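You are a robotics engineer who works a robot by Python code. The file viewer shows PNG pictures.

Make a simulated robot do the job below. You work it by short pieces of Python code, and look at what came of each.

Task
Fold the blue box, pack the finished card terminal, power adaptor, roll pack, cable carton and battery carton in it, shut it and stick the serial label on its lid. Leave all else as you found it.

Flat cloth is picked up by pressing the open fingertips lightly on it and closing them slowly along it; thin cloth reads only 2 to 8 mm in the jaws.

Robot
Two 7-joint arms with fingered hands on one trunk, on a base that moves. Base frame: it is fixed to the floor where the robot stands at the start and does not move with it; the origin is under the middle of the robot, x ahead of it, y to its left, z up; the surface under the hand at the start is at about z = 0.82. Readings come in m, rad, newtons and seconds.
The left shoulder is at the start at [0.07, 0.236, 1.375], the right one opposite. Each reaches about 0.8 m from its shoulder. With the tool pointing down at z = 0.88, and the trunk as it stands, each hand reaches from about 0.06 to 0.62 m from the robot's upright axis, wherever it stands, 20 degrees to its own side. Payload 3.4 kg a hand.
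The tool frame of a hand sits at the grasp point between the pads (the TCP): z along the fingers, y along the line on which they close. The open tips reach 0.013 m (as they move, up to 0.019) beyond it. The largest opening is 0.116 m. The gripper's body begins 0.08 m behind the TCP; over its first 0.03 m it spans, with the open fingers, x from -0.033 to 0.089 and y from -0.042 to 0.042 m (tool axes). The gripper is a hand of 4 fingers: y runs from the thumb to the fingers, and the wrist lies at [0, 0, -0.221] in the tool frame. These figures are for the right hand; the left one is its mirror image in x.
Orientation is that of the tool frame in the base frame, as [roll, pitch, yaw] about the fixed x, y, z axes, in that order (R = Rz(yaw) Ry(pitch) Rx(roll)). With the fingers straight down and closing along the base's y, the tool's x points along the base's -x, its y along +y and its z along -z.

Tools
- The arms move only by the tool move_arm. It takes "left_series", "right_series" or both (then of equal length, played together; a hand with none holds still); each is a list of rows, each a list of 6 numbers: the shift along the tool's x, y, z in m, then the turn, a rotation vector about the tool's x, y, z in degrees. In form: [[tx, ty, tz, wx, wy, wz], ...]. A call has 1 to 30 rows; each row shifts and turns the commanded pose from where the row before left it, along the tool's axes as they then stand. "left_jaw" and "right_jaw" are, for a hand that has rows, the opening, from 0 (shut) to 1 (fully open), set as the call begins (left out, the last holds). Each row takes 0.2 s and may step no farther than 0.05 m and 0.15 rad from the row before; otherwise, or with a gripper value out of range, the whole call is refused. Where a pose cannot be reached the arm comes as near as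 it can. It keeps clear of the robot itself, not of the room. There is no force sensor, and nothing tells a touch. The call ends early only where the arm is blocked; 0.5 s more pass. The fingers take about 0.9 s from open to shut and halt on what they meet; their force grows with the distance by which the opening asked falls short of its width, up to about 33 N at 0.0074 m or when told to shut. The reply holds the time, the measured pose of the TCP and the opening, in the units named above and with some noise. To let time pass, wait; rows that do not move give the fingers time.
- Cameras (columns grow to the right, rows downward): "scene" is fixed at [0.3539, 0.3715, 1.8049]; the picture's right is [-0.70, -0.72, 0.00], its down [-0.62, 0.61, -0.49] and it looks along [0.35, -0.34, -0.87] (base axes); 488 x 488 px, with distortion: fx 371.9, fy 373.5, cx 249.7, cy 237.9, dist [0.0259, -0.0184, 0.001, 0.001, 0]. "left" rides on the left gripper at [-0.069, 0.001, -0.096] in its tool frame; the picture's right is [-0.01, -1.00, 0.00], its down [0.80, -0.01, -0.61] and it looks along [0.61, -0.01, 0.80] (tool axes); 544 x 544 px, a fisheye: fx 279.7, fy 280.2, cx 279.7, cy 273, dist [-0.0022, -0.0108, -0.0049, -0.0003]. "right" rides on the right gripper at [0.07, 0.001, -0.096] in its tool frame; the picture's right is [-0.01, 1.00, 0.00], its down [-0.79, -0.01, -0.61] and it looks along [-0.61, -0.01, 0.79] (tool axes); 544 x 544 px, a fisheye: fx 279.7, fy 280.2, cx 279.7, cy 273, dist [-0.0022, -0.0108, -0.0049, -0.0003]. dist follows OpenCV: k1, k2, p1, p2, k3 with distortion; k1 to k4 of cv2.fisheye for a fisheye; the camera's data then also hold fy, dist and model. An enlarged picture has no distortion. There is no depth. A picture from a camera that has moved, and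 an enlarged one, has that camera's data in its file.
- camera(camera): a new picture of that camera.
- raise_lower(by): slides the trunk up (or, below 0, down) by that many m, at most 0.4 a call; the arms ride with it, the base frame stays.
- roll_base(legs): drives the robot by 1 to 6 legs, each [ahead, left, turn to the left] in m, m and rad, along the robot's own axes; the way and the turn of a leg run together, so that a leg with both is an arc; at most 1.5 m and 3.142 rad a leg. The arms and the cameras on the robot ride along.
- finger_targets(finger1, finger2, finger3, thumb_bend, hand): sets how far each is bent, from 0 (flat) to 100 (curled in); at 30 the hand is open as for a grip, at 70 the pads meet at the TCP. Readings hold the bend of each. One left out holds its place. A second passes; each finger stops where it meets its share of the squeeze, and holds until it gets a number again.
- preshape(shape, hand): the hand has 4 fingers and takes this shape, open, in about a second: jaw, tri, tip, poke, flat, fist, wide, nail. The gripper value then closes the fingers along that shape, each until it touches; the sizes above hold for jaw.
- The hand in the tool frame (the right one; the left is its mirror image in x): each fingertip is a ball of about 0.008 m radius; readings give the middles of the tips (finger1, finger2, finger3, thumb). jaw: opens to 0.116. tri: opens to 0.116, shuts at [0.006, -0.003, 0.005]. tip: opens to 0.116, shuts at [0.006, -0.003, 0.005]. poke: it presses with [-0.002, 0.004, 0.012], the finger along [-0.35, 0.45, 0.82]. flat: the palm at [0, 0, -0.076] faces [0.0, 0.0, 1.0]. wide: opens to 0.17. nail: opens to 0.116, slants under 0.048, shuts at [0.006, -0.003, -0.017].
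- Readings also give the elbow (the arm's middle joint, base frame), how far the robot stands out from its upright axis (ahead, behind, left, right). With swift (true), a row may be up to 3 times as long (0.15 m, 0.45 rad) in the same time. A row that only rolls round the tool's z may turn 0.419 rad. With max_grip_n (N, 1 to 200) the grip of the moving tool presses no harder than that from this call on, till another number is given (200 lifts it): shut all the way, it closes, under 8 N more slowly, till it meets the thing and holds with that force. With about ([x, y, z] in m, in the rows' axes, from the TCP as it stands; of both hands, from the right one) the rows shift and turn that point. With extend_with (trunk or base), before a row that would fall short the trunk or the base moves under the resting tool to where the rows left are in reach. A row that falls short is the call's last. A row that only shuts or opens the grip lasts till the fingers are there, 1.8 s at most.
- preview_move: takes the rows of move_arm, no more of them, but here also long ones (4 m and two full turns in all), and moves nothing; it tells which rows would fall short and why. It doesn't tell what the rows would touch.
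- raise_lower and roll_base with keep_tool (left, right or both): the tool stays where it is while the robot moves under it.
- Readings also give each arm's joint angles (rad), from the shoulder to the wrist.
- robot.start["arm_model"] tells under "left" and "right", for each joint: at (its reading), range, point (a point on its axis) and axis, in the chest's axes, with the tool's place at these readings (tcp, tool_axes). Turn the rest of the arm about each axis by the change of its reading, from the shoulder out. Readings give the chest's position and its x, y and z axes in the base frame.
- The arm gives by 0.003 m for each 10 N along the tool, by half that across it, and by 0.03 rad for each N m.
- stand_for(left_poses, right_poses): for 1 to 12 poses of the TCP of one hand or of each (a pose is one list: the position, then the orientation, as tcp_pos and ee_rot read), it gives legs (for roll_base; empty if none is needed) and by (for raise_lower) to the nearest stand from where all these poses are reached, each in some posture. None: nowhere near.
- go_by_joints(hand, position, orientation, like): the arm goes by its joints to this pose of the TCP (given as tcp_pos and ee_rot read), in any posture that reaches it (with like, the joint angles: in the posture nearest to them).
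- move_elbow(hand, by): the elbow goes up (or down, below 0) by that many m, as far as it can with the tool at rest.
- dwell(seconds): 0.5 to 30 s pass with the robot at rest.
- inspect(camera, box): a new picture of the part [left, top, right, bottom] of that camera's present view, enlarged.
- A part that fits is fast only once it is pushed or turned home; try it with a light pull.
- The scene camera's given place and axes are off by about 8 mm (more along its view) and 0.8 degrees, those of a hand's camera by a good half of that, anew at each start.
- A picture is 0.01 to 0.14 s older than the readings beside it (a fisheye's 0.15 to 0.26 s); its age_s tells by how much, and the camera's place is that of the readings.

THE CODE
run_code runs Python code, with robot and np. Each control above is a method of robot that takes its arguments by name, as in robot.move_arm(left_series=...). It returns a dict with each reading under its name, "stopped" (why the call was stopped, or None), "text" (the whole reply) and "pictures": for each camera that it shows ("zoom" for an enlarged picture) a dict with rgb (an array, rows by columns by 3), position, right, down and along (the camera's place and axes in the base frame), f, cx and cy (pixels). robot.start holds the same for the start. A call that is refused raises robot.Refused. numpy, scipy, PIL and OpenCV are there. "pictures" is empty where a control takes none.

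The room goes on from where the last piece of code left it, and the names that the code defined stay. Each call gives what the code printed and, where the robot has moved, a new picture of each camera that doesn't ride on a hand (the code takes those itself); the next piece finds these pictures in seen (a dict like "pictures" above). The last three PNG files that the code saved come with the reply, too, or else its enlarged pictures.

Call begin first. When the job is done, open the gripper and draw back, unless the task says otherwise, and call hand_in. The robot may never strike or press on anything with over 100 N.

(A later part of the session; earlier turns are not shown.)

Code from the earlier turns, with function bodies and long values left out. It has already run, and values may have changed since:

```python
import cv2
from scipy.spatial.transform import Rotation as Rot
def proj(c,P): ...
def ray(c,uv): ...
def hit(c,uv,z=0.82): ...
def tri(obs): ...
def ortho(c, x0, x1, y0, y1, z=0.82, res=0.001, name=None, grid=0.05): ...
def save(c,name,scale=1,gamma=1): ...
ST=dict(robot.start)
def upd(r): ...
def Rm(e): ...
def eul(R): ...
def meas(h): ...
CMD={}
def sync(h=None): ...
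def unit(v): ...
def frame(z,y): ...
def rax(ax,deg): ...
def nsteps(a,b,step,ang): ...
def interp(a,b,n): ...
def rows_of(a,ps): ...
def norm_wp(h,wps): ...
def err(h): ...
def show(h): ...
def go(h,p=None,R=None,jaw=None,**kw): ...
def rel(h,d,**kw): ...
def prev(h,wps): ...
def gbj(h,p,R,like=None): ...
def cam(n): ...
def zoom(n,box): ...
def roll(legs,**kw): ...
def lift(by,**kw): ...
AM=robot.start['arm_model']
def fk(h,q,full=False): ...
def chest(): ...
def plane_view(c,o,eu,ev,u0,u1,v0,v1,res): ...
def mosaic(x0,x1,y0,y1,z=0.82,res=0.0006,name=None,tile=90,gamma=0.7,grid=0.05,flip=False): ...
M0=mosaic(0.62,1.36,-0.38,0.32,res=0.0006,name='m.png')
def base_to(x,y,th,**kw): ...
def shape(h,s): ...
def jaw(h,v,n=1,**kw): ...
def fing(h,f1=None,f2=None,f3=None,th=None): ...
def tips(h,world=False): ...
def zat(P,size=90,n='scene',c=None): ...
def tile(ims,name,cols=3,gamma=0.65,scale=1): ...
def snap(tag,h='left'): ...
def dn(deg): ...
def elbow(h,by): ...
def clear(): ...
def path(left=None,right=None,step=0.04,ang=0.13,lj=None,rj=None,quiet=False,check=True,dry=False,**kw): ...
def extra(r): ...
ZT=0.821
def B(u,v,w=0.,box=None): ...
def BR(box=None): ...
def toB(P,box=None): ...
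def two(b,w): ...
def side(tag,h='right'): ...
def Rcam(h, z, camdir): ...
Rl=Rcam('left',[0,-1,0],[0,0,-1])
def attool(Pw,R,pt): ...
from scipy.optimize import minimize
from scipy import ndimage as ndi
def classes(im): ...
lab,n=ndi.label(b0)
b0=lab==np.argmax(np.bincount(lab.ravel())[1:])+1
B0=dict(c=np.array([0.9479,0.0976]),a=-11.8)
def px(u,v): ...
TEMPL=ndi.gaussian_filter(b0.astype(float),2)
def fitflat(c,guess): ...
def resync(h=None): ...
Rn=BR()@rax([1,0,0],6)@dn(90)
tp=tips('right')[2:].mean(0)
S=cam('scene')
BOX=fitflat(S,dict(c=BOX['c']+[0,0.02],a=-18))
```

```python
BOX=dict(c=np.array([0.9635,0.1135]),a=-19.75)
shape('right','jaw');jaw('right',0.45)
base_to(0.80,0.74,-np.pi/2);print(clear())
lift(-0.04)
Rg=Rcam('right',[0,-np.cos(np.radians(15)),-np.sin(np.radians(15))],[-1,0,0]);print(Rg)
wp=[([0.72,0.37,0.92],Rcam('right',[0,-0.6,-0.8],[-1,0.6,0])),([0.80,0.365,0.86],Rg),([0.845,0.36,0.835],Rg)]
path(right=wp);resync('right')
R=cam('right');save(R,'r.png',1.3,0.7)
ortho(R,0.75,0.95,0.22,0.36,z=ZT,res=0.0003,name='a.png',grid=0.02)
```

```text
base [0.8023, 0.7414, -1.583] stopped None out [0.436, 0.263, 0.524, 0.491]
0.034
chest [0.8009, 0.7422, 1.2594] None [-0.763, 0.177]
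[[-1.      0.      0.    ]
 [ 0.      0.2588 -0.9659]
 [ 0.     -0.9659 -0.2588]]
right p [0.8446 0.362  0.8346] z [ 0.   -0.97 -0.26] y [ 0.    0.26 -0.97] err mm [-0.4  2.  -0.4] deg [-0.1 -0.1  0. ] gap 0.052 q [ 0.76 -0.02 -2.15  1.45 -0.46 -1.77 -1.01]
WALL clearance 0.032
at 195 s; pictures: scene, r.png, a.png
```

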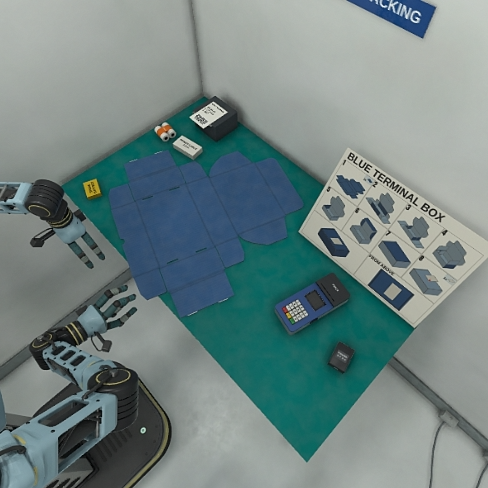

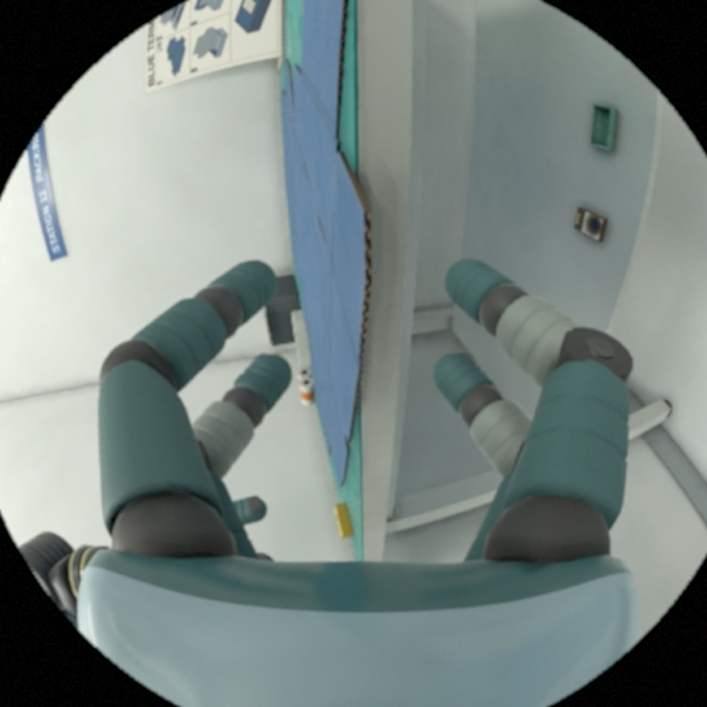

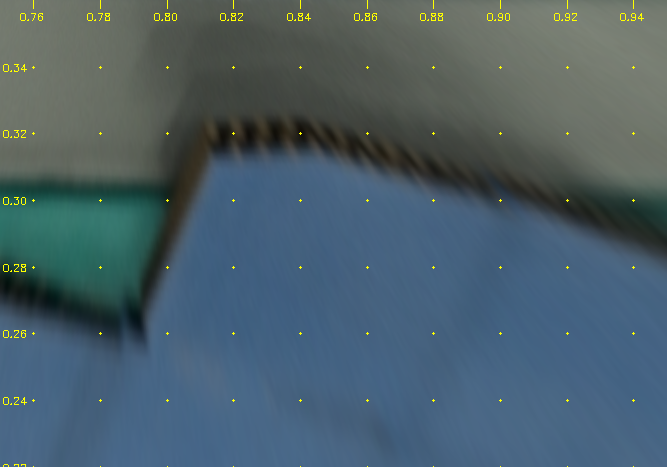

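```python
def hz(h,pitch,yaw=0,camdir=None):
    z=rax([0,0,1],yaw)@np.array([0,-np.cos(np.radians(pitch)),-np.sin(np.radians(pitch))])
    return Rcam(h,z,rax([0,0,1],yaw)@np.array(camdir if camdir is not None else([-1,0,0] if h=='right' else[1,0,0]),float))
Rg=hz('right',3,-8)
go('right',[0.845,0.345,0.821],Rg,jaw=0.2)
go('right',[0.845,0.313,0.821],step=0.008)
jaw('right',0,max_grip_n=20);show('right');print(tips('right',True))
g=toB(CMD['right'][0]);Rb=BR().T@CMD['right'][1]
def carry(b,dz=0.): return (B(g[0],g[1],g[2]+dz,b),BR(b)@Rb)
bs=[dict(c=np.array([0.955,0.14]),a=-18),dict(c=np.array([0.92,0.17]),a=-10),dict(c=np.array([0.87,0.19]),a=0)]
path(right=[carry(b,0.001) for b in bs],step=0.008,ang=0.03)
S=cam('scene');BOX=fitflat(S,bs[-1]);print(BOX)
ortho(S,0.45,1.35,-0.35,0.4,z=ZT,name='a.png')
```

```text
right p [0.8448 0.3465 0.8231] z [-0.13 -0.99 -0.07] y [ 0.    0.07 -1.  ] err mm [-0.2  1.5  2.1] deg [1.2 0.2 0.7] gap 0.0219 q [ 0.58 -0.16 -2.09  1.04 -0.64 -1.78 -0.95]
WALL clearance 0.032
Traceback (most recent call last):
  File "code30", line 7, in <module>
    go('right',[0.845,0.313,0.821],step=0.008)
    ~~^^^^^^^^^^^^^^^^^^^^^^^^^^^^^^^^^^^^^^^^
  File "code4", line 64, in go
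    return path(**{h:[(p,R)],h[0]+'j':jaw},**kw)
  File "code19", line 22, in path
    raise RuntimeError('PREVIEW(%d rows) %s'%(len(idx),msg))
RuntimeError: PREVIEW(4 rows) ["right hand would fall short: row 4 (row 4: the arm would meet the robot's body; short by 0.009 m and 0.0 rad; the last pose is in reach with the trunk moved by -0.05 m; with extend_with the robot looks for a place from which the rows are in reach)"]
at 195 s; pictures: scene
```

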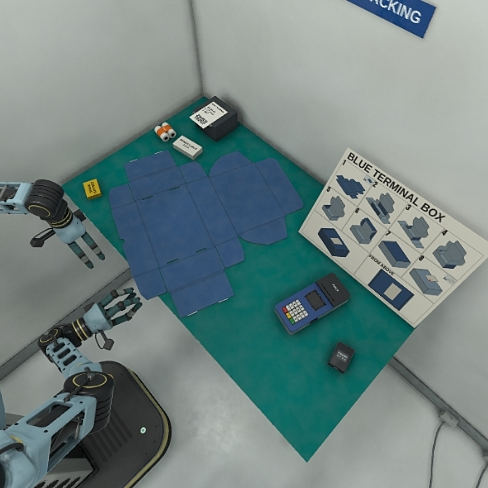

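```python
elbow('left',-0.04);show('left');print(clear())
lift(-0.06,keep_tool='right');resync();print(clear())
go('right',[0.845,0.313,0.821],Rg,step=0.008)
jaw('right',0,max_grip_n=20);show('right');print(tips('right',True))
g=toB(CMD['right'][0]);Rb=BR().T@CMD['right'][1]
def carry(b,dz=0.): return (B(g[0],g[1],g[2]+dz,b),BR(b)@Rb)
bs=[dict(c=np.array([0.955,0.14]),a=-18),dict(c=np.array([0.92,0.17]),a=-10),dict(c=np.array([0.87,0.19]),a=0)]
path(right=[carry(b,0.001) for b in bs],step=0.008,ang=0.03)
S=cam('scene');BOX=fitflat(S,bs[-1]);print(BOX)
ortho(S,0.45,1.35,-0.35,0.4,z=ZT,name='a.png')
```

```text
left elbow [1.229, 0.5924, 1.0739] None [0.433, 0.263, 0.506, 0.295] [ 0.29  0.83 -0.55  2.1   0.88 -1.79 -0.81]
left p [1.034  0.3584 0.9004] z [-0. -0. -1.] y [-1.    0.01  0.  ] err mm [ 0.8  0.2 -1.6] deg [-0.1  0.1  0.1] gap 0.1156 q [ 0.29  0.83 -0.55  2.1   0.88 -1.79 -0.81]
0.052
chest [0.8017, 0.7414, 1.1958] None [-0.703, 0.237]
0.053
right p [0.8442 0.3151 0.82  ] z [-0.14 -0.99 -0.05] y [ 0.    0.05 -1.  ] err mm [-0.8  2.1 -1. ] deg [0.1 0.2 0.1] gap 0.0224 q [ 0.69 -0.07 -1.98  1.28 -0.67 -1.81 -1.11]
right p [0.8441 0.3146 0.8201] z [-0.14 -0.99 -0.05] y [ 0.    0.05 -1.  ] err mm [-0.9  1.6 -0.9] deg [0.1 0.2 0.1] gap 0.0 q [ 0.69 -0.06 -1.98  1.28 -0.67 -1.81 -1.11]
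[[0.8252 0.3125 0.8139]
 [0.8622 0.3087 0.814 ]
 [0.8624 0.3085 0.8271]
 [0.8242 0.3123 0.8272]]
right p [0.6902 0.3404 0.8238] z [ 0.2  -0.98 -0.06] y [-0.01  0.05 -1.  ] err mm [-0.9  2.7  1.8] deg [ 0.2  0.2 -0.3] gap 0.0 q [ 0.83  0.66 -2.18  1.87 -1.04 -1.56 -0.97]
{'c': array([0.8693, 0.1884]), 'a': -0.6479075325561159}
at 206 s; pictures: scene, a.png
```

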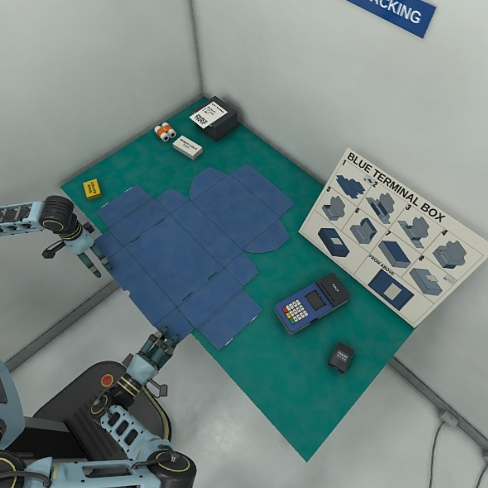

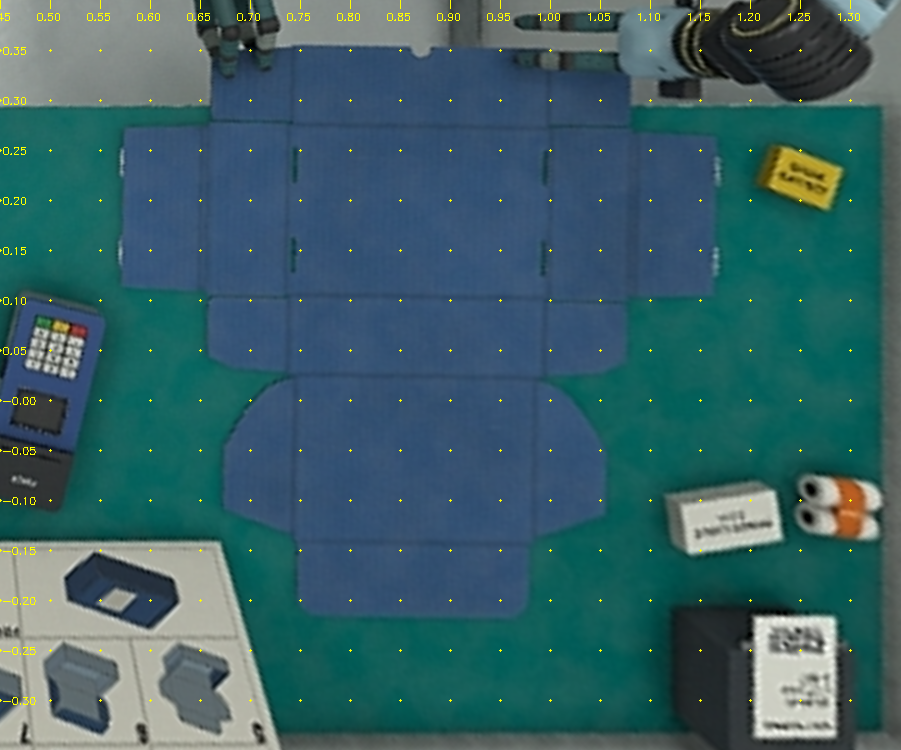

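```python
BOX=dict(c=np.array([0.8705,0.1895]),a=-0.65)
jaw('right',0.3)
rel('right',[-0.005,0.05,0],step=0.015)
rel('left',[0,0,0.07])
path(right=[([0.78,0.40,0.80],hz('right',5,0))],rj=0)
path(left=[([0.96,0.30,0.93],None)])
lift(0.03,keep_tool='both')
roll([[0.05,0,0]],keep_tool='both');resync()
path(left=[(B(0.05,0.0,0.05),dn(180+BOX['a']))]);resync('left')
go('left',B(0.05,0.0,0.008),step=0.012)
TIP=np.array([0,0,0.005])
def fwpose(th,u=-0.09,r=0.055):
    t=np.radians(th);R=hz('right',5+max(th,0)*0.3,BOX['a'])
    return attool(B(u,0.086+r*np.cos(t)+0.013*np.sin(t),r*np.sin(t)-0.013*np.cos(t)),R,TIP),R
path(right=[fwpose(-15)]+[fwpose(t) for t in range(0,121,10)],dry=True)
path(right=[fwpose(-15)]+[fwpose(t) for t in range(0,61,10)],step=0.015)
R=cam('right');L=cam('left');tile([R,L],'a.png',2)
```

```text
right p [0.6843 0.3888 0.8225] z [ 0.2  -0.98 -0.06] y [-0.01  0.06 -1.  ] err mm [-1.8  1.1  0.5] deg [0.3 0.2 0. ] gap 0.035 q [ 0.68  0.73 -2.14  1.93 -1.19 -1.59 -1.03]
left p [1.0302 0.3585 0.9119] z [-0. -0. -1.] y [-1.    0.01  0.  ] err mm [-4.3 -0.7  1.7] deg [-0.1  0.  -0. ] gap 0.1156 q [ 0.53  0.94 -0.62  2.18  1.11 -1.87 -0.68]
WALL clearance 0.035
right p [0.7785 0.3982 0.7981] z [-0.   -1.   -0.09] y [-0.    0.09 -1.  ] err mm [-1.5 -1.8 -1.9] deg [ 0.1  0.1 -0. ] gap 0.0089 q [ 0.46  0.3  -1.94  1.63 -1.05 -1.76 -1.18]
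WALL clearance 0.035
left p [0.9565 0.3002 0.9323] z [ 0. -0. -1.] y [-1.    0.01 -0.  ] err mm [-3.5  0.2  2.3] deg [ 0.1 -0.2  0.1] gap 0.1156 q [ 0.97  0.72 -1.01  1.91  1.18 -1.84 -0.55]
chest [0.8024, 0.7423, 1.2263] None [-0.733, 0.207]
base [0.8029, 0.6971, -1.577] stopped None out [0.439, 0.263, 0.49, 0.346]
left p [0.9214 0.19   0.8696] z [ 0.  0. -1.] y [-1.    0.01 -0.  ] err mm [ 0.9  1.1 -1.4] deg [ 0.1 -0.1  0.2] gap 0.1156 q [ 0.95  0.48 -1.13  1.48  1.02 -1.63 -0.71]
left p [0.918  0.1878 0.8335] z [ 0. -0. -1.] y [-1.    0.01 -0.  ] err mm [-2.5 -1.1  4.5] deg [-0.1  0.   0. ] gap 0.1155 q [ 0.91  0.44 -1.15  1.39  0.97 -1.55 -0.74]
in reach
right p [0.7816 0.3195 0.8632] z [-0.01 -0.92 -0.39] y [ 0.01  0.39 -0.92] err mm [-0.4 -0.4 -0.9] deg [-0.  -0.3  0. ] gap 0.0001 q [ 0.48  0.4  -1.7   1.97 -0.74 -1.64 -1.48]
at 222 s; pictures: scene, a.png
```

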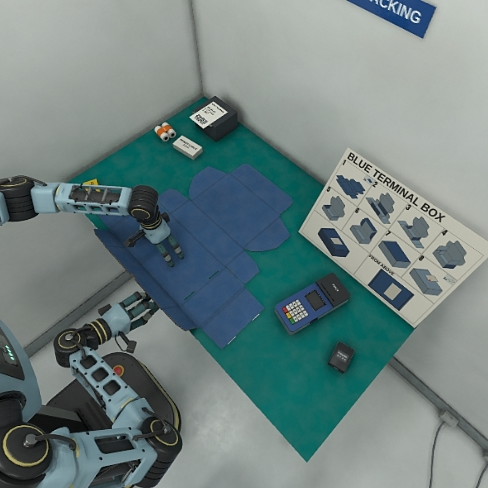

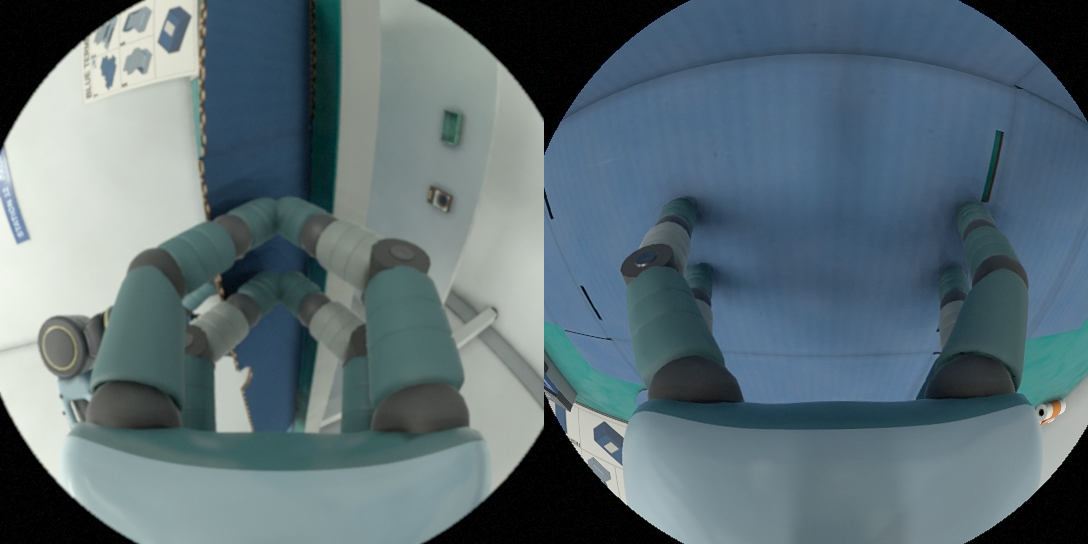

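```python
# box model, flat coordinates in mm; m = low-x end (right hand), p = high-x end (left hand)
PAN={'base':(None,None,[(-130.5,-86),(130.5,-86),(130.5,86),(-130.5,86)]),
 'fw':('base',((0,86),(1,0)),[(-128.4,86),(128.4,86),(128.4,164.7),(-128.4,164.7)]),
 'bw':('base',((0,-86),(-1,0)),[(-128.4,-86),(128.4,-86),(128.4,-165.3),(-128.4,-165.3)]),
 'lid':('bw',((0,-165.3),(-1,0)),[(-121,-165.3),(121,-165.3),(121,-331),(-121,-331)]),
 'tuck':('lid',((0,-331),(-1,0)),[(-117,-331),(117,-331),(117,-383),(110,-398),(95,-404.6),(-95,-404.6),(-110,-398),(-117,-383)])}
for s,k in((-1,'m'),(1,'p')):
    ax=(0,-s)
    PAN['ef'+k]=('fw',((s*128.4,0),ax),[(s*128.4,88.5),(s*206,88.5),(s*209.5,92),(s*209.5,148),(s*184,160),(s*128.4,163.5)])
    PAN['eb'+k]=('bw',((s*128.4,0),ax),[(s*128.4,-88.5),(s*206,-88.5),(s*209.5,-92),(s*209.5,-147),(s*184,-159.5),(s*128.4,-163.5)])
    PAN['side'+k]=('base',((s*130.5,0),ax),[(s*130.5,-86),(s*211.5,-86),(s*211.5,86),(s*130.5,86)])
    PAN['strip'+k]=('side'+k,((s*211.5,0),ax),[(s*211.5,-83),(s*217.7,-83),(s*217.7,83),(s*211.5,83)])
    PAN['in'+k]=('strip'+k,((s*217.7,0),ax),[(s*217.7,-82.5),(s*295.7,-79.5),(s*295.7,79.5),(s*217.7,82.5)])
    PAN['wing'+k]=('lid',((s*121,0),ax),[(s*121,-166),(s*133,-168),(s*152,-181),(s*175,-207),(s*191,-237),(s*191,-299.5),(s*121,-325)])
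def panT(n,ang):
    par,h,_=PAN[n]
    if par is None: return np.eye(3),np.zeros(3)
    R,t=panT(par,ang);p=np.array([h[0][0]/1000,h[0][1]/1000,-0.001]);Ri=rax([h[1][0],h[1][1],0],ang.get(n,0))
    return R@Ri,R@(p-Ri@p)+t
def pt(n,u,v,off=0.,ang=None,box=None):
    # flat coordinates (m) on panel n, off = height over its inner (blue, upper) face -> world
    R,t=panT(n,ANG if ang is None else ang);q=R@np.array([u,v,off])+t;return B(*q,box=box)
ANG={}
def overlay(c,ang=None,box=None,scale=1,gamma=0.65,only=None):
    im=np.ascontiguousarray((255*(c['rgb']/255.)**gamma).astype(np.uint8))
    if scale!=1: im=cv2.resize(im,None,fx=scale,fy=scale,interpolation=cv2.INTER_CUBIC)
    for n,(par,h,poly) in PAN.items():
        if only and n not in only: continue
        P=np.array([pt(n,a/1000,b/1000,-0.001,ang,box) for a,b in poly]);Q=np.roll(P,-1,0)
        for p,q in zip(P,Q):
            m=max(2,int(np.linalg.norm(p-q)/0.006))
            for u,v in (proj(c,np.linspace(p,q,m))+0.5)*scale-0.5:
                if 0<=u<im.shape[1] and 0<=v<im.shape[0]: cv2.circle(im,(int(round(u)),int(round(v))),1,(255,220,0),-1)
    return im
path(right=[fwpose(t) for t in range(70,111,10)],step=0.012)
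z1=zat(B(-0.1,0.1,0.04),130)
path(right=[fwpose(90),(B(-0.09,0.20,0.05),None)],step=0.015)
z2=zat(B(-0.1,0.1,0.04),130)
R=cam('right')
tile([overlay(z1,dict(fw=110)),overlay(z2,dict(fw=90)),overlay(R,dict(fw=90))],'a.png',3,1,0.9)
```

```text
right p [0.7802 0.2761 0.8818] z [-0.01 -0.78 -0.62] y [ 0.01  0.62 -0.78] err mm [-1.3  2.2  1.6] deg [ 0.3 -0.1  0. ] gap 0.0001 q [ 0.58  0.41 -1.47  2.05 -0.28 -1.61 -1.68]
right p [0.7814 0.389  0.8711] z [-0.   -0.85 -0.53] y [ 0.01  0.53 -0.85] err mm [-1.4 -1.5  0.1] deg [ 0.  -0.2  0.2] gap 0.0001 q [ 0.41  0.4  -1.74  2.14 -0.68 -1.8  -1.55]
at 226 s; pictures: scene, a.png
```

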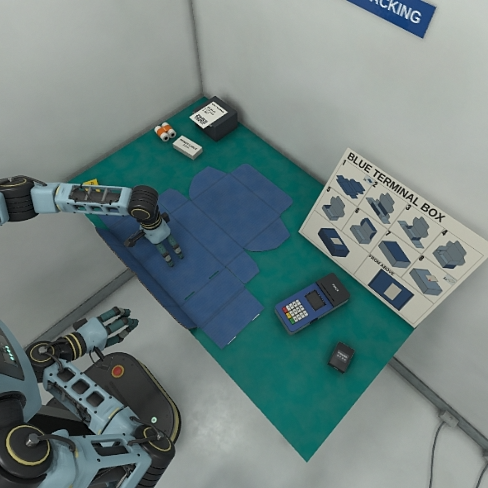

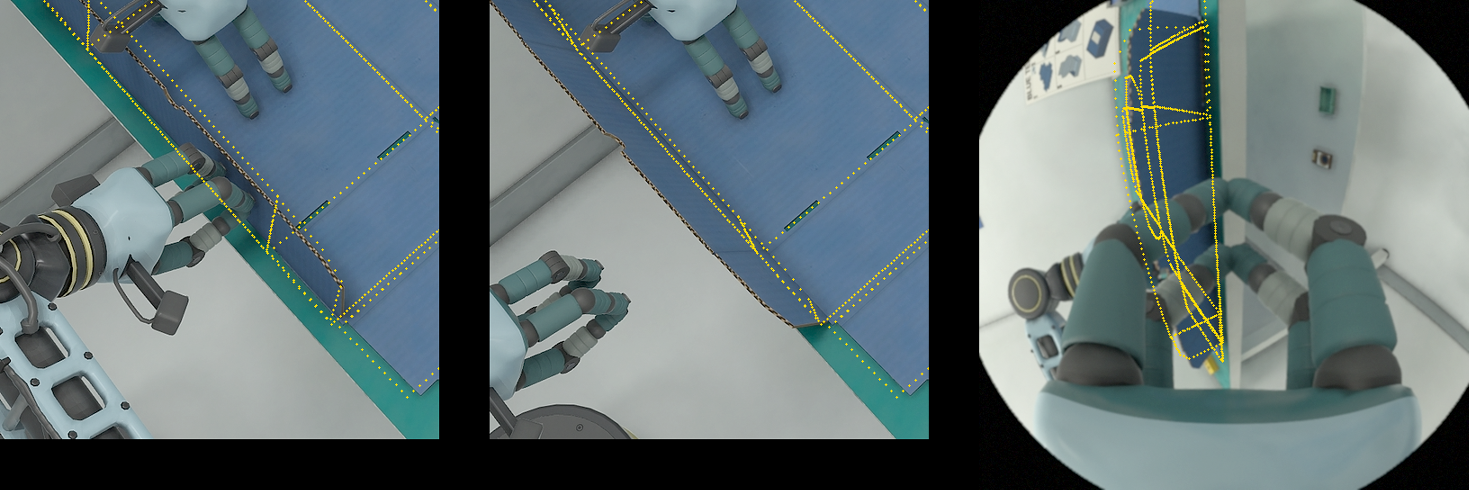

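```python
from scipy.optimize import least_squares
def edge_angle(c,name,hinge,e0,e1,uv,ang=None,box=None,rng=(-20,200)):
    # angles of hinge at which the flat edge e0-e1 (mm) of panel name passes pixel uv
    ang=dict(ANG if ang is None else ang);d=ray(c,uv);out=[];A=np.arange(rng[0],rng[1],0.5);D=[]
    for a in A:
        ang[hinge]=a;p=pt(name,e0[0]/1e3,e0[1]/1e3,-0.001,ang,box);q=pt(name,e1[0]/1e3,e1[1]/1e3,-0.001,ang,box)
        D.append((p-c['position'])@unit(np.cross(d,q-p)))
    D=np.array(D);return A[:-1][D[:-1]*D[1:]<0]
SB=dict(c=np.array([0.8693,0.1884]),a=-0.65)
print(edge_angle(z1,'fw','fw',(-100,164.7),(100,164.7),(262/0.9,199/0.9),box=SB),edge_angle(z2,'fw','fw',(-100,164.7),(100,164.7),(210/0.9,233/0.9),box=SB))
upd(robot.dwell(seconds=8));z3=zat(B(-0.1,0.1,0.04),130)
tile([overlay(z2,dict(fw=66),SB),overlay(z3,dict(fw=66),SB)],'a.png',2,1,1.2)
```

```text
[101.] [67.5]
at 234 s; pictures: scene, a.png
```

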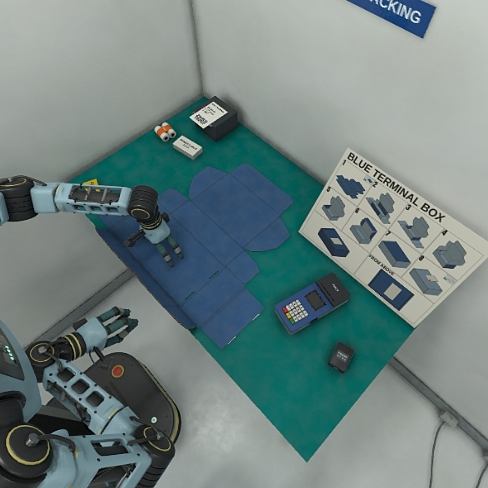

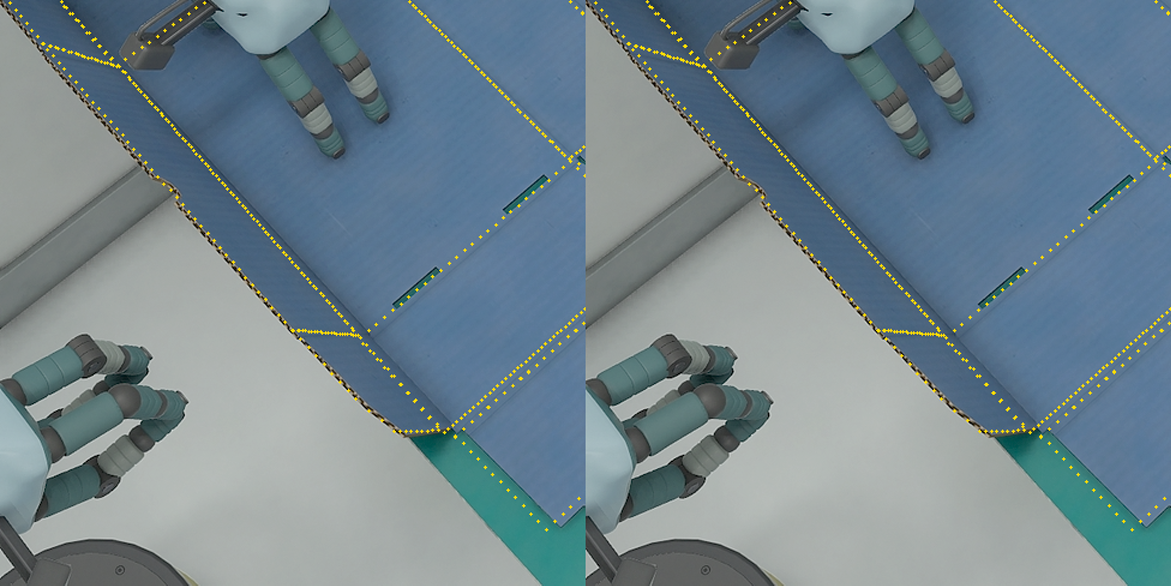

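```python
path(left=[(B(0.05,0.0,0.025),None),(B(0.05,-0.03,0.025),None),(B(0.05,-0.03,0.008),None)],step=0.015)
def fwpose(th,u=-0.09,r=0.055):
    t=np.radians(th);R=hz('right',5+max(th,0)*0.3+max(th-100,0)*0.4,BOX['a'])
    return attool(B(u,0.086+r*np.cos(t)+0.013*np.sin(t),r*np.sin(t)-0.013*np.cos(t)),R,TIP),R
path(right=[fwpose(t) for t in list(range(70,131,10))+[135]],step=0.012)
z1=zat(B(-0.1,0.1,0.04),130)
path(right=[fwpose(110),fwpose(90),(B(-0.09,0.19,0.05),None)],step=0.015)
z2=zat(B(-0.1,0.1,0.04),130)
tile([overlay(z1,dict(fw=128),SB),overlay(z2,dict(fw=90),SB)],'a.png',2,1,1.2)
```

```text
left p [0.9197 0.1575 0.8331] z [ 0.   -0.01 -1.  ] y [-1.    0.01 -0.  ] err mm [-0.5 -1.4  4.1] deg [-0.3 -0.1 -0.1] gap 0.1155 q [ 0.96  0.36 -1.14  1.22  0.98 -1.52 -0.83]
right p [0.7826 0.251  0.8731] z [-0.   -0.51 -0.86] y [ 0.01  0.86 -0.51] err mm [ 1.4  1.6 -0.3] deg [-0.1 -0.4 -0.1] gap 0.0001 q [ 0.65  0.34 -1.23  1.92  0.23 -1.63 -1.88]
right p [0.7855 0.3816 0.8691] z [-0.01 -0.85 -0.53] y [ 0.01  0.53 -0.85] err mm [ 2.8  1.1 -1.9] deg [-0.2 -0.2 -0.2] gap 0.0001 q [ 0.43  0.38 -1.74  2.12 -0.66 -1.8  -1.54]
at 242 s; pictures: scene, a.png
```

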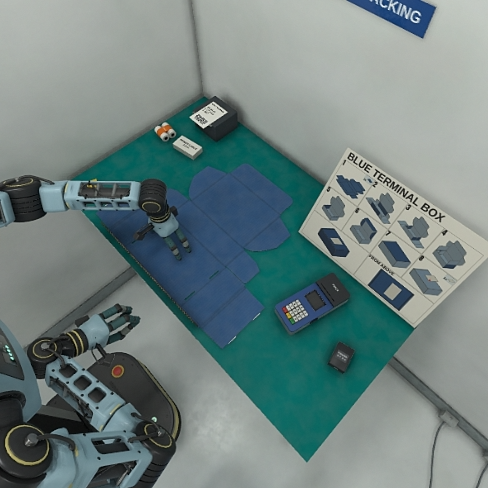

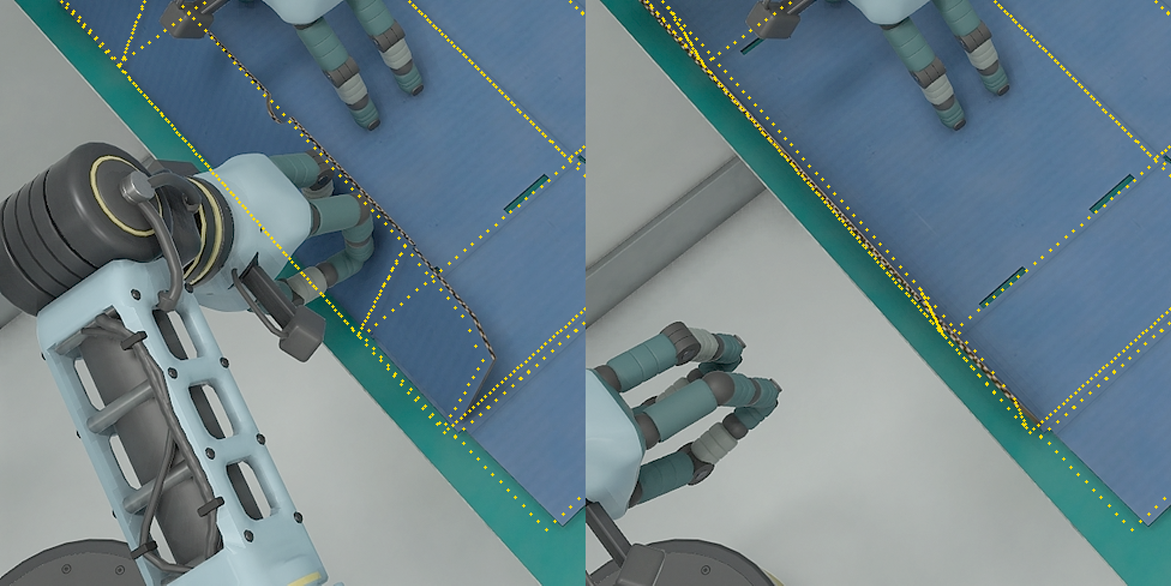

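```python
ANG=dict(fw=88)
path(right=[([0.66,0.40,0.95],hz('right',45,0))],left=[(B(0.05,-0.03,0.12),None)])
S=cam('scene');SB=fitflat(S,SB);print(SB)
BOX=dict(c=SB['c']+[0.001,0.001],a=SB['a'])
Rl=BR()@rax([1,0,0],-10)@dn(90)
path(left=[(B(0.04,0.087,0.12),Rl)],lj=0.35);resync('left')
L=cam('left');save(overlay(L,scale=1.5),'a.png')
```

```text
Traceback (most recent call last):
  File "code36", line 3, in <module>
    path(right=[([0.66,0.40,0.95],hz('right',45,0))],left=[(B(0.05,-0.03,0.12),None)])
    ~~~~^^^^^^^^^^^^^^^^^^^^^^^^^^^^^^^^^^^^^^^^^^^^^^^^^^^^^^^^^^^^^^^^^^^^^^^^^^^^^^
  File "code19", line 22, in path
    raise RuntimeError('PREVIEW(%d rows) %s'%(len(idx),msg))
RuntimeError: PREVIEW(4 rows) ["right hand would fall short: row 2, 3, 4 (row 2: the arm would meet the robot's body; short by 0.018 m and 0.035 rad; the last pose is in reach with the trunk moved by 0.1 m; with extend_with the robot looks for a place from which the rows are in reach)"]
at 242 s; pictures: scene
```

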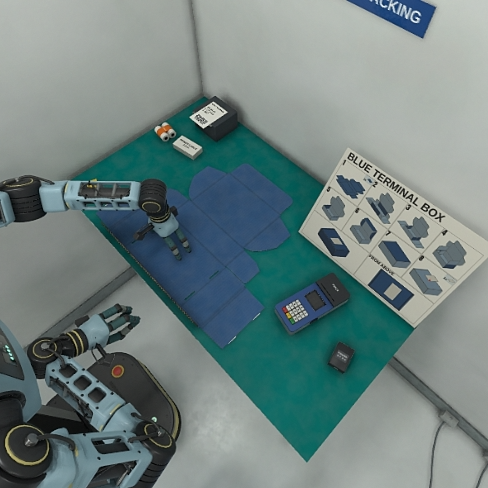

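```python
def ik(h,p,R,q0=None,base=None,cz=None,n=60):
    # own damped IK; returns q, error, elbow (world)
    bx,by,bt=base if base is not None else ST['robot x, y, heading'];cz=cz or ST['chest position'][2]
    Rc=rax([0,0,1],np.degrees(bt));c=np.array([bx,by,cz]);pl=Rc.T@(p-c);Rl=Rc.T@R
    lim=np.array(AM[h]['range']);q=np.array(q0 if q0 is not None else ST[h+'_joint angles'],float)
    for i in range(n):
        pp,RR,pts,ax=fk(h,q,True);e=np.r_[pl-pp,0.3*Rot.from_matrix(Rl@RR.T).as_rotvec()]
        if np.linalg.norm(e)<2e-4: break
        J=np.vstack([np.cross(ax,pp-pts).T,0.3*ax.T])
        for k in range(3):
            dq=J.T@np.linalg.solve(J@J.T+2e-4*np.eye(6),e);bad=((q+dq<lim[:,0])&(q<=lim[:,0]+1e-6))|((q+dq>lim[:,1])&(q>=lim[:,1]-1e-6))
            if not bad.any(): break
            J[:,bad]=0
        q=np.clip(q+dq*min(1,0.3/np.abs(dq).max()),lim[:,0],lim[:,1])
    return q,np.linalg.norm(e),c+Rc@pts[3]
def wd(h,p,R,base=None,cz=None):
    bx,by,bt=base if base is not None else ST['robot x, y, heading'];cz=cz or ST['chest position'][2]
    sh=np.array([bx,by,cz])+rax([0,0,1],np.degrees(bt))@np.array([0.0674,0.236 if h=='left' else -0.236,0])
    return round(float(np.linalg.norm(np.array(p)-0.221*R[:,2]-sh)),3)
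go('left',B(0.05,-0.03,0.04))
lift(0.13)
path(right=[([0.66,0.33,0.98],Rcam('right',[0.3,-0.6,-0.74],[-1,0.3,0]))])
base_to(0.79,0.63,-np.pi/2)
S=cam('scene');SB=fitflat(S,SB);print(SB)
BOX=dict(c=SB['c']+[0.001,0.001],a=SB['a'])
Rl=BR()@rax([1,0,0],-10)@dn(90)
path(left=[(B(0.04,0.087,0.125),Rl)],lj=0.35);resync('left');print(clear())
L=cam('left');save(overlay(L,scale=1.5),'a.png')
```

```text
left p [0.9197 0.1588 0.8637] z [ 0.   -0.01 -1.  ] y [-1.    0.01 -0.  ] err mm [-0.5 -0.1  2.7] deg [-0.2 -0.1  0. ] gap 0.1156 q [ 0.99  0.39 -1.12  1.29  1.   -1.6  -0.81]
chest [0.8002, 0.6926, 1.3578] None [-0.863, 0.077]
right p [0.6617 0.3295 0.9793] z [ 0.3  -0.6  -0.74] y [ 0.24  0.8  -0.55] err mm [ 1.7 -0.5 -0.7] deg [ 0.3 -0.  -0. ] gap 0.0001 q [ 0.57  1.18 -1.49  2.39 -0.02 -0.9  -1.35]
base [0.7834, 0.6267, -1.565] stopped None out [0.586, 0.263, 0.394, 0.539]
{'c': array([0.8675, 0.1853]), 'a': 0.6144212670607263}
left p [0.906  0.2742 0.9464] z [ 0.   -0.18 -0.98] y [-0.01  0.98 -0.18] err mm [-1.6  0.5  0.4] deg [-0.3  0.1 -0. ] gap 0.0395 q [ 0.88  0.78 -1.54  2.13  0.72 -1.42 -1.72]
0.108
at 253 s; pictures: scene, a.png
```

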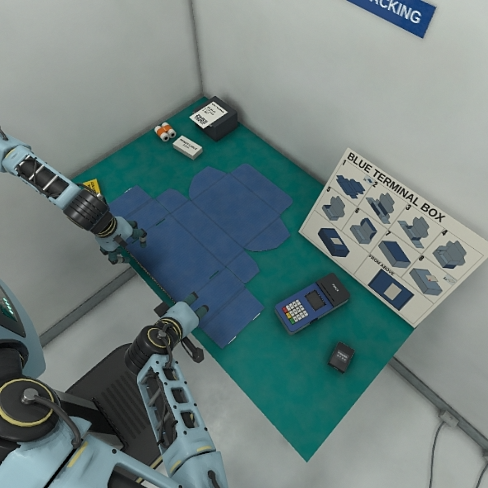

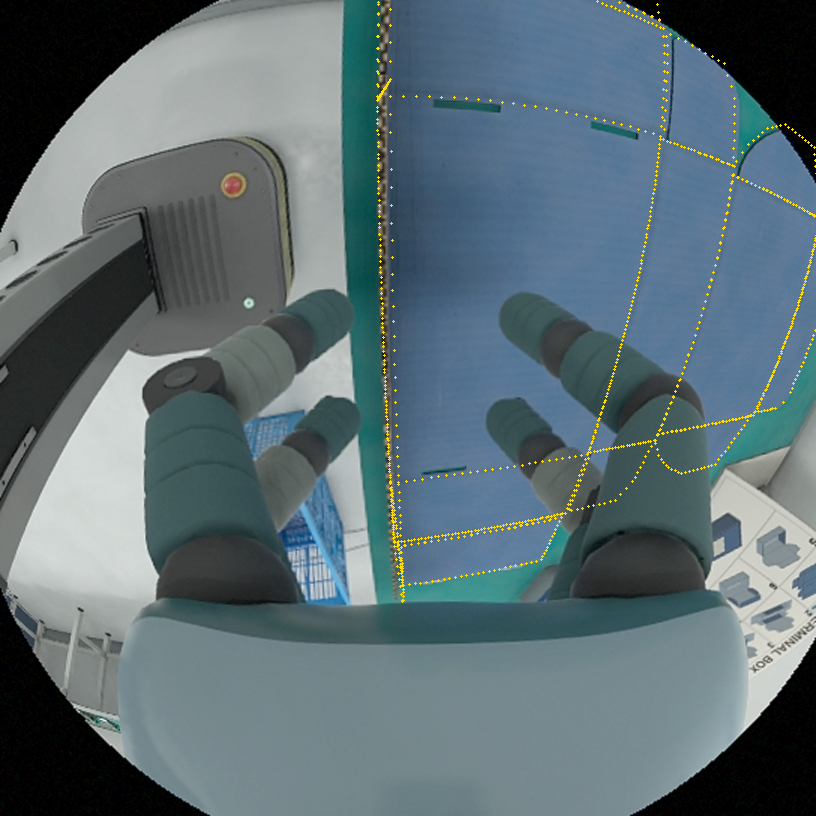

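```python
Rl=BR()@rax([1,0,0],-3)@dn(90)
path(left=[(B(0.0,0.088,0.11),Rl),(attool(B(0.0,0.0885,0.05),Rl,TIP),Rl)],step=0.02)
jaw('left',0,max_grip_n=25);show('left')
def liftpose(ph):
    a=np.radians(ph);b=a/2;R=BR()@rax([1,0,0],-3+ph/3)@dn(90)
    return attool(B(0,-0.086+0.1745*np.cos(a)-0.05*np.sin(b),0.1745*np.sin(a)+0.05*np.cos(b)),R,TIP),R
path(left=[liftpose(p) for p in(10,20,30,35)],step=0.012);print(clear())
Rr=Rcam('right',[0.5,-0.5,-0.7],[-1,0.2,0])
path(right=[([0.60,0.30,0.95],Rr)])
R=cam('right');z=zat(B(-0.1,-0.08,0.03),200)
tile([R,z],'a.png',2,scale=1.25)
```

```text
left p [0.8703 0.275  0.8729] z [ 0.   -0.05 -1.  ] y [-0.01  1.   -0.05] err mm [ 2.7 -0.1 -3.1] deg [ 0.4 -0.2 -0. ] gap 0.0395 q [ 0.81  0.56 -1.57  1.79  0.79 -1.32 -1.8 ]
left p [0.8707 0.2749 0.8724] z [ 0.   -0.05 -1.  ] y [-0.01  1.   -0.05] err mm [ 3.1 -0.2 -3.6] deg [ 0.3 -0.1 -0. ] gap 0.0001 q [ 0.81  0.57 -1.57  1.79  0.79 -1.32 -1.8 ]
left p [0.8703 0.2285 0.9708] z [-0.    0.15 -0.99] y [-0.01  0.99  0.15] err mm [ 2.2  1.  -2.9] deg [-0.  -0.1 -0.1] gap 0.0001 q [ 0.99  0.52 -1.39  1.69  1.2  -1.58 -2.  ]
0.164
right p [0.6004 0.2997 0.9513] z [ 0.5 -0.5 -0.7] y [ 0.17  0.85 -0.49] err mm [ 0.4 -0.3  1.3] deg [-0.2  0.2  0.1] gap 0.0001 q [ 0.45  1.45 -1.49  2.28 -0.26 -0.32 -1.19]
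at 260 s; pictures: scene, a.png
```

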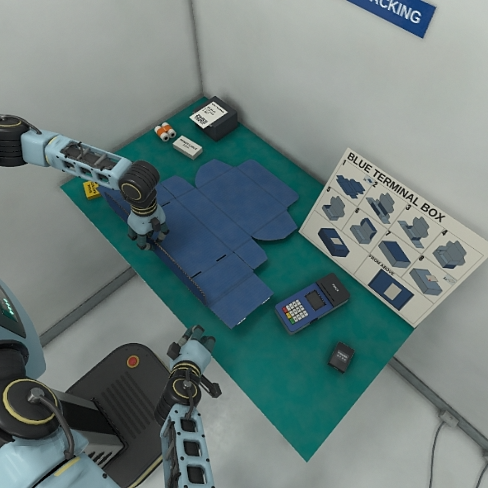

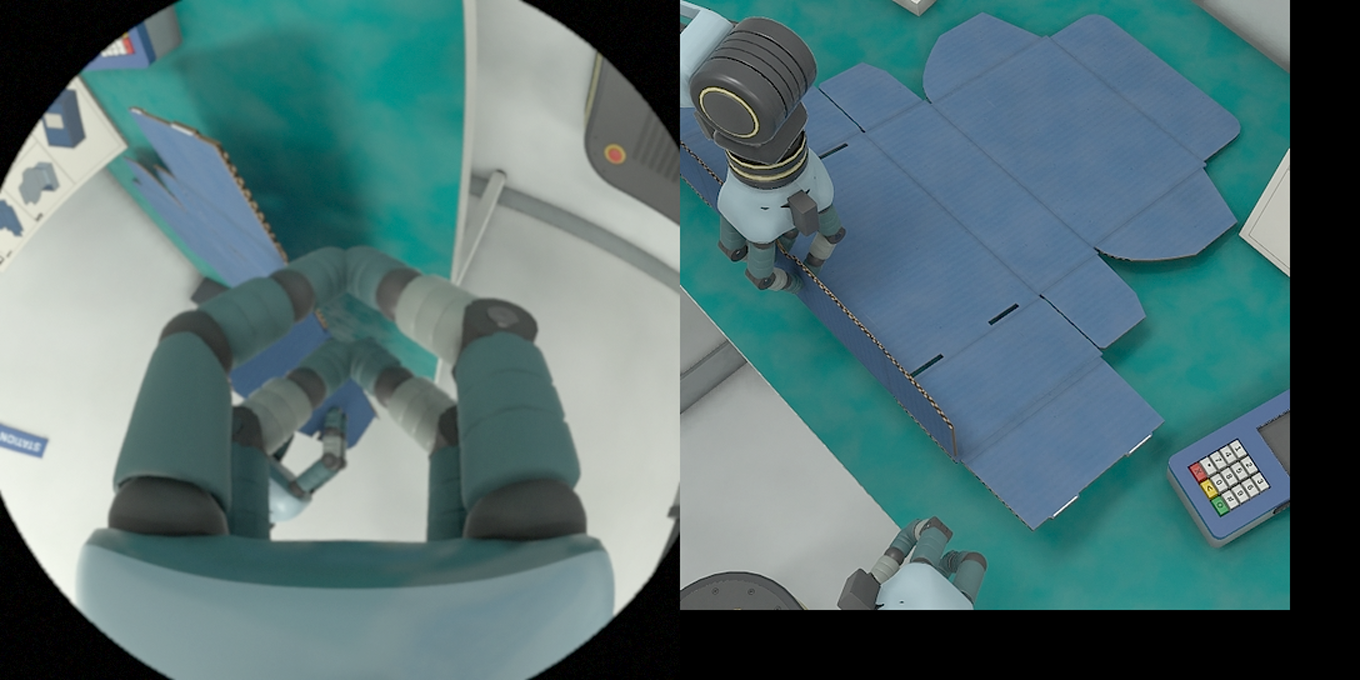

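```python
def BR(box=None):
    b=box or BOX;R=rax([0,0,1],b['a'])
    if 'tilt' in b: R=R@Rot.from_rotvec(np.radians([b['tilt'][0],b['tilt'][1],0])).as_matrix()
    return R
def B(u,v,w=0.,box=None):
    b=box or BOX;return np.array([b['c'][0],b['c'][1],ZT+b.get('z',0)])+BR(b)@np.array([u,v,w])
def fit(obs,angs=(),pose='xya',box=None,ang=None,prior=0.02,verbose=True):
    # obs: (cam,panel,(u,v) mm,pixel) or (cam,panel,((u,v),(u,v)),pixel) for a point on an edge
    box=dict(box or BOX);ang=dict(ANG if ang is None else ang);t=box.get('tilt',(0,0))
    full=dict(x=box['c'][0]*1e3,y=box['c'][1]*1e3,a=box['a'],z=box.get('z',0)*1e3,r=t[0],p=t[1])
    x0=np.array([full[k] for k in pose]+[ang.get(k,0) for k in angs],float)
    def un(x):
        f=dict(full);f.update(zip(pose,x));b=dict(c=np.array([f['x'],f['y']])/1e3,a=float(f['a']))
        if f['z'] or f['r'] or f['p']: b.update(z=f['z']/1e3,tilt=(f['r'],f['p']))
        a=dict(ang);a.update({k:float(v) for k,v in zip(angs,x[len(pose):])});return b,a
    def res(x):
        b,a=un(x);o=[]
        for c,n,q,uv in obs:
            d=ray(c,uv)
            if np.ndim(q)==1:
                p=pt(n,q[0]/1e3,q[1]/1e3,-0.001,a,b)-c['position'];e1=unit(np.cross(d,c['down']));o+=[p@e1*1e3,p@np.cross(d,e1)*1e3]
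            else:
                p,p2=[pt(n,k[0]/1e3,k[1]/1e3,-0.001,a,b) for k in q];o.append((p-c['position'])@unit(np.cross(d,p2-p))*1e3)
        return np.r_[o,prior*(x-x0)]
    s=least_squares(res,x0,loss='soft_l1',f_scale=2);b,a=un(s.x)
    if verbose: print({k:np.round(v,4).tolist() for k,v in b.items()},{k:round(a[k],1) for k in angs},'res',s.fun[:-len(x0)].round(1))
    return b,a
zz=lambda u,v:((u-680)/1.25,v/1.25);rr=lambda u,v:(u/1.25,v/1.25)
obs=[(z,'ebm',(-209.5,-147),zz(1145,315)),(z,'wingm',(-191,-299.5),zz(1237,225)),(z,'inm',(-295.7,-79.5),zz(1164,418)),(z,'inm',(-295.7,79.5),zz(1035,529)),(z,'base',(-130.5,-86),zz(1041,295)),(z,'lid',(-121,-331),zz(1204,163)),(z,'lid',(121,-331),zz(1048,37)),(z,'base',(130.5,-86),zz(865,132)),(z,'lid',(-121,-165.3),zz(1096,248)),(z,'efm',(-209.5,148),zz(955,427)),(z,'tuck',((-90,-404.6),(90,-404.6)),zz(1170,68)),(R,'inm',(-295.7,-79.5),rr(133,110)),(R,'inm',(-295.7,79.5),rr(218,143))]
TB,TA=fit(obs,('bw','lid','fw','sidem'),'xyazrp',dict(BOX,z=0.07,tilt=(12,0)))
for n,u,v in(('ebm',-.2095,-.092),('ebm',-.2095,-.147),('wingm',-.191,-.237),('inm',-.2957,-.08),('tuck',0,-.4046),('base',0,.086)): print(n,pt(n,u,v,0,TA,TB))
tile([overlay(R,TA,TB),overlay(z,TA,TB)],'a.png',2,1,1.25)
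```

```text
{'c': [0.8645, 0.1477], 'a': 0.3419, 'z': 0.0713, 'tilt': [14.4134, 0.0798]} {'bw': 1.3, 'lid': 3.8, 'fw': 80.1, 'sidem': -0.4} res [-2.4 -1.  -0.5  3.4 -2.4 -1.2 -0.9  0.2 -1.3 -0.3 -2.6 -2.2  2.   0.5  0.3  0.2  1.5 -0.  -0.2 -0.2 -0.6 -2.  -1.5 -4.7 -3.6]
ebm [0.6555 0.0573 0.8698]
ebm [0.6559 0.0038 0.8573]
wingm [ 0.6749 -0.0846  0.8416]
inm [0.5693 0.0687 0.8716]
tuck [ 0.8669 -0.2489  0.8143]
base [0.864  0.231  0.9137]
at 260 s; pictures: a.png
```

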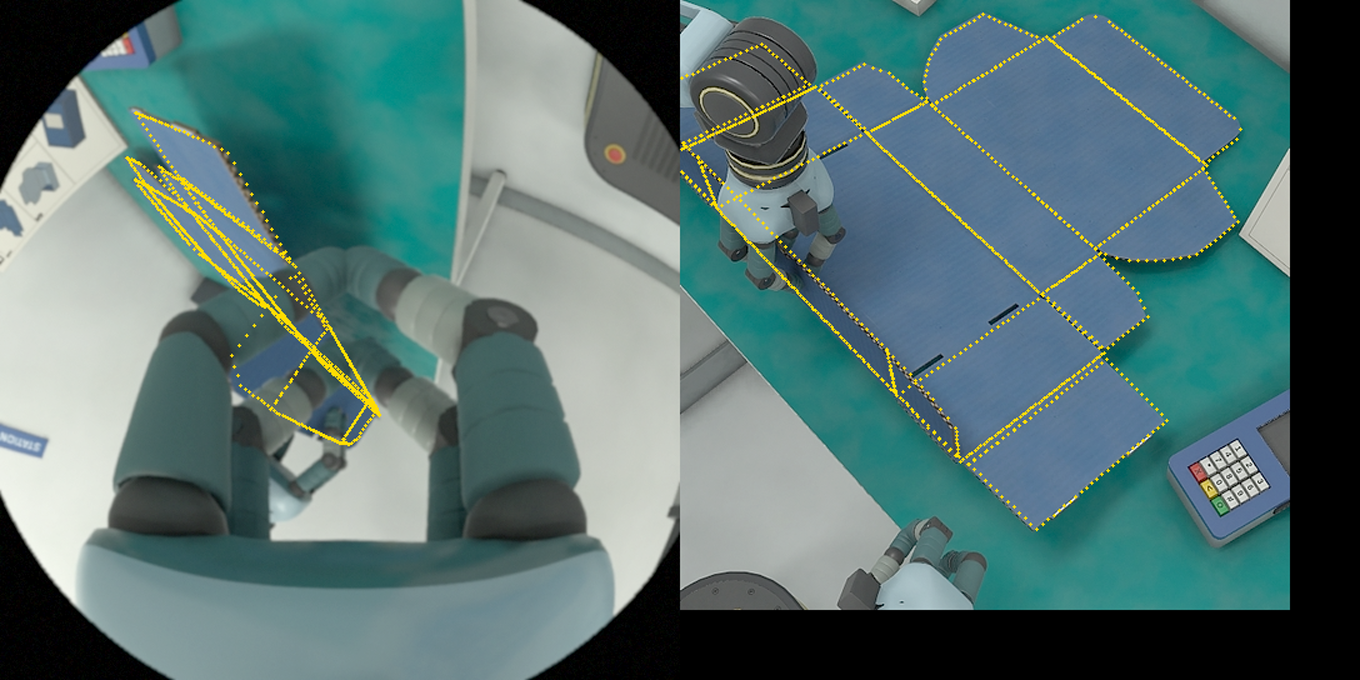

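```python
Rl=rax([0,0,1],0.5)@rax([1,0,0],-5)@dn(90)
go('left',[0.869,0.262,1.02],Rl,step=0.01)
shape('right','nail');jaw('right',0.41)
def hookR(th,pitch=55):
    return rax([0,0,1],BOX['a'])@rax([-1,0,0],th)@rax([0,1,0],-(90-pitch))@dn(0)
print(hookR(0))
path(right=[([0.60,0.20,0.98],hookR(15))])
for b,cz in(((0.80,0.58,np.radians(-60)),1.3),((0.78,0.56,np.radians(-60)),1.3)):
    print(wd('left',*CMD['left'],b,cz),ik('left',*CMD['left'],base=b,cz=cz))
    print(wd('right',*CMD['right'],b,cz),ik('right',*CMD['right'],base=b,cz=cz))
    P=np.array([0.72,-0.025,0.86]);print(wd('right',P,hookR(-10),b,cz),ik('right',P,hookR(-10),base=b,cz=cz))
    P=B(0.04,0,0.01);print(wd('left',P,dn(180),b,cz),ik('left',P,dn(180),base=b,cz=cz))
```

```text
left p [0.8698 0.2622 1.016 ] z [ 0.   -0.08 -1.  ] y [-0.01  1.   -0.08] err mm [ 0.8  0.2 -4. ] deg [ 0.2 -0.1 -0. ] gap 0.0001 q [ 1.02  0.65 -1.43  2.1   1.01 -1.6  -1.72]
[[-0.0107  0.8191  0.5735]
 [ 0.9999  0.0088  0.0062]
 [ 0.      0.5736 -0.8192]]
right p [0.6001 0.2004 0.9811] z [ 0.58 -0.21 -0.79] y [0.82 0.16 0.55] err mm [0.1 0.4 1.1] deg [-0.2 -0.  -0.1] gap 0.0474 q [ 0.86  1.24 -1.42  1.93  1.64 -0.62 -1.23]
0.401 (array([ 1.1592,  0.0107, -1.464 ,  1.8174,  1.1083, -1.7302, -1.9227]), np.float64(4.6923667986582e-06), array([1.142 , 0.4082, 1.194 ]))
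0.266 (array([ 1.0918,  2.3454, -1.9807,  2.3941,  2.1722, -0.4212, -1.8421]), np.float64(5.934270196355738e-06), array([0.3645, 0.4337, 1.3693]))
0.532 (array([ 0.8416,  1.0468, -1.3554,  1.0227,  2.2315, -1.0092, -1.4481]), np.float64(3.789487943317476e-05), array([0.4983, 0.1842, 1.1976]))
0.532 (array([ 0.8072, -0.1631, -1.3985,  1.0176,  0.779 , -1.4116, -0.9157]), np.float64(0.00018352875228993127), array([1.0731, 0.4343, 1.1207]))
0.375 (array([ 1.1479,  0.1061, -1.4626,  1.9399,  1.1111, -1.7428, -1.8992]), np.float64(0.00018799982708620695), array([1.1447, 0.4015, 1.1907]))
0.242 (array([ 1.0702,  2.3594, -2.0203,  2.4838,  2.0378, -0.3494, -1.7368]), np.float64(1.4583365615864973e-05), array([0.3459, 0.4167, 1.3734]))
0.513 (array([ 0.8277,  1.0848, -1.3682,  1.1694,  2.1932, -0.927 , -1.3586]), np.float64(0.0001646040267168493), array([0.4691, 0.1682, 1.2014]))
0.511 (array([ 0.786 , -0.0397, -1.4025,  1.1871,  0.7753, -1.4421, -0.8832]), np.float64(3.345755222179989e-05), array([1.0823, 0.4301, 1.1117]))
at 267 s; pictures: scene
```

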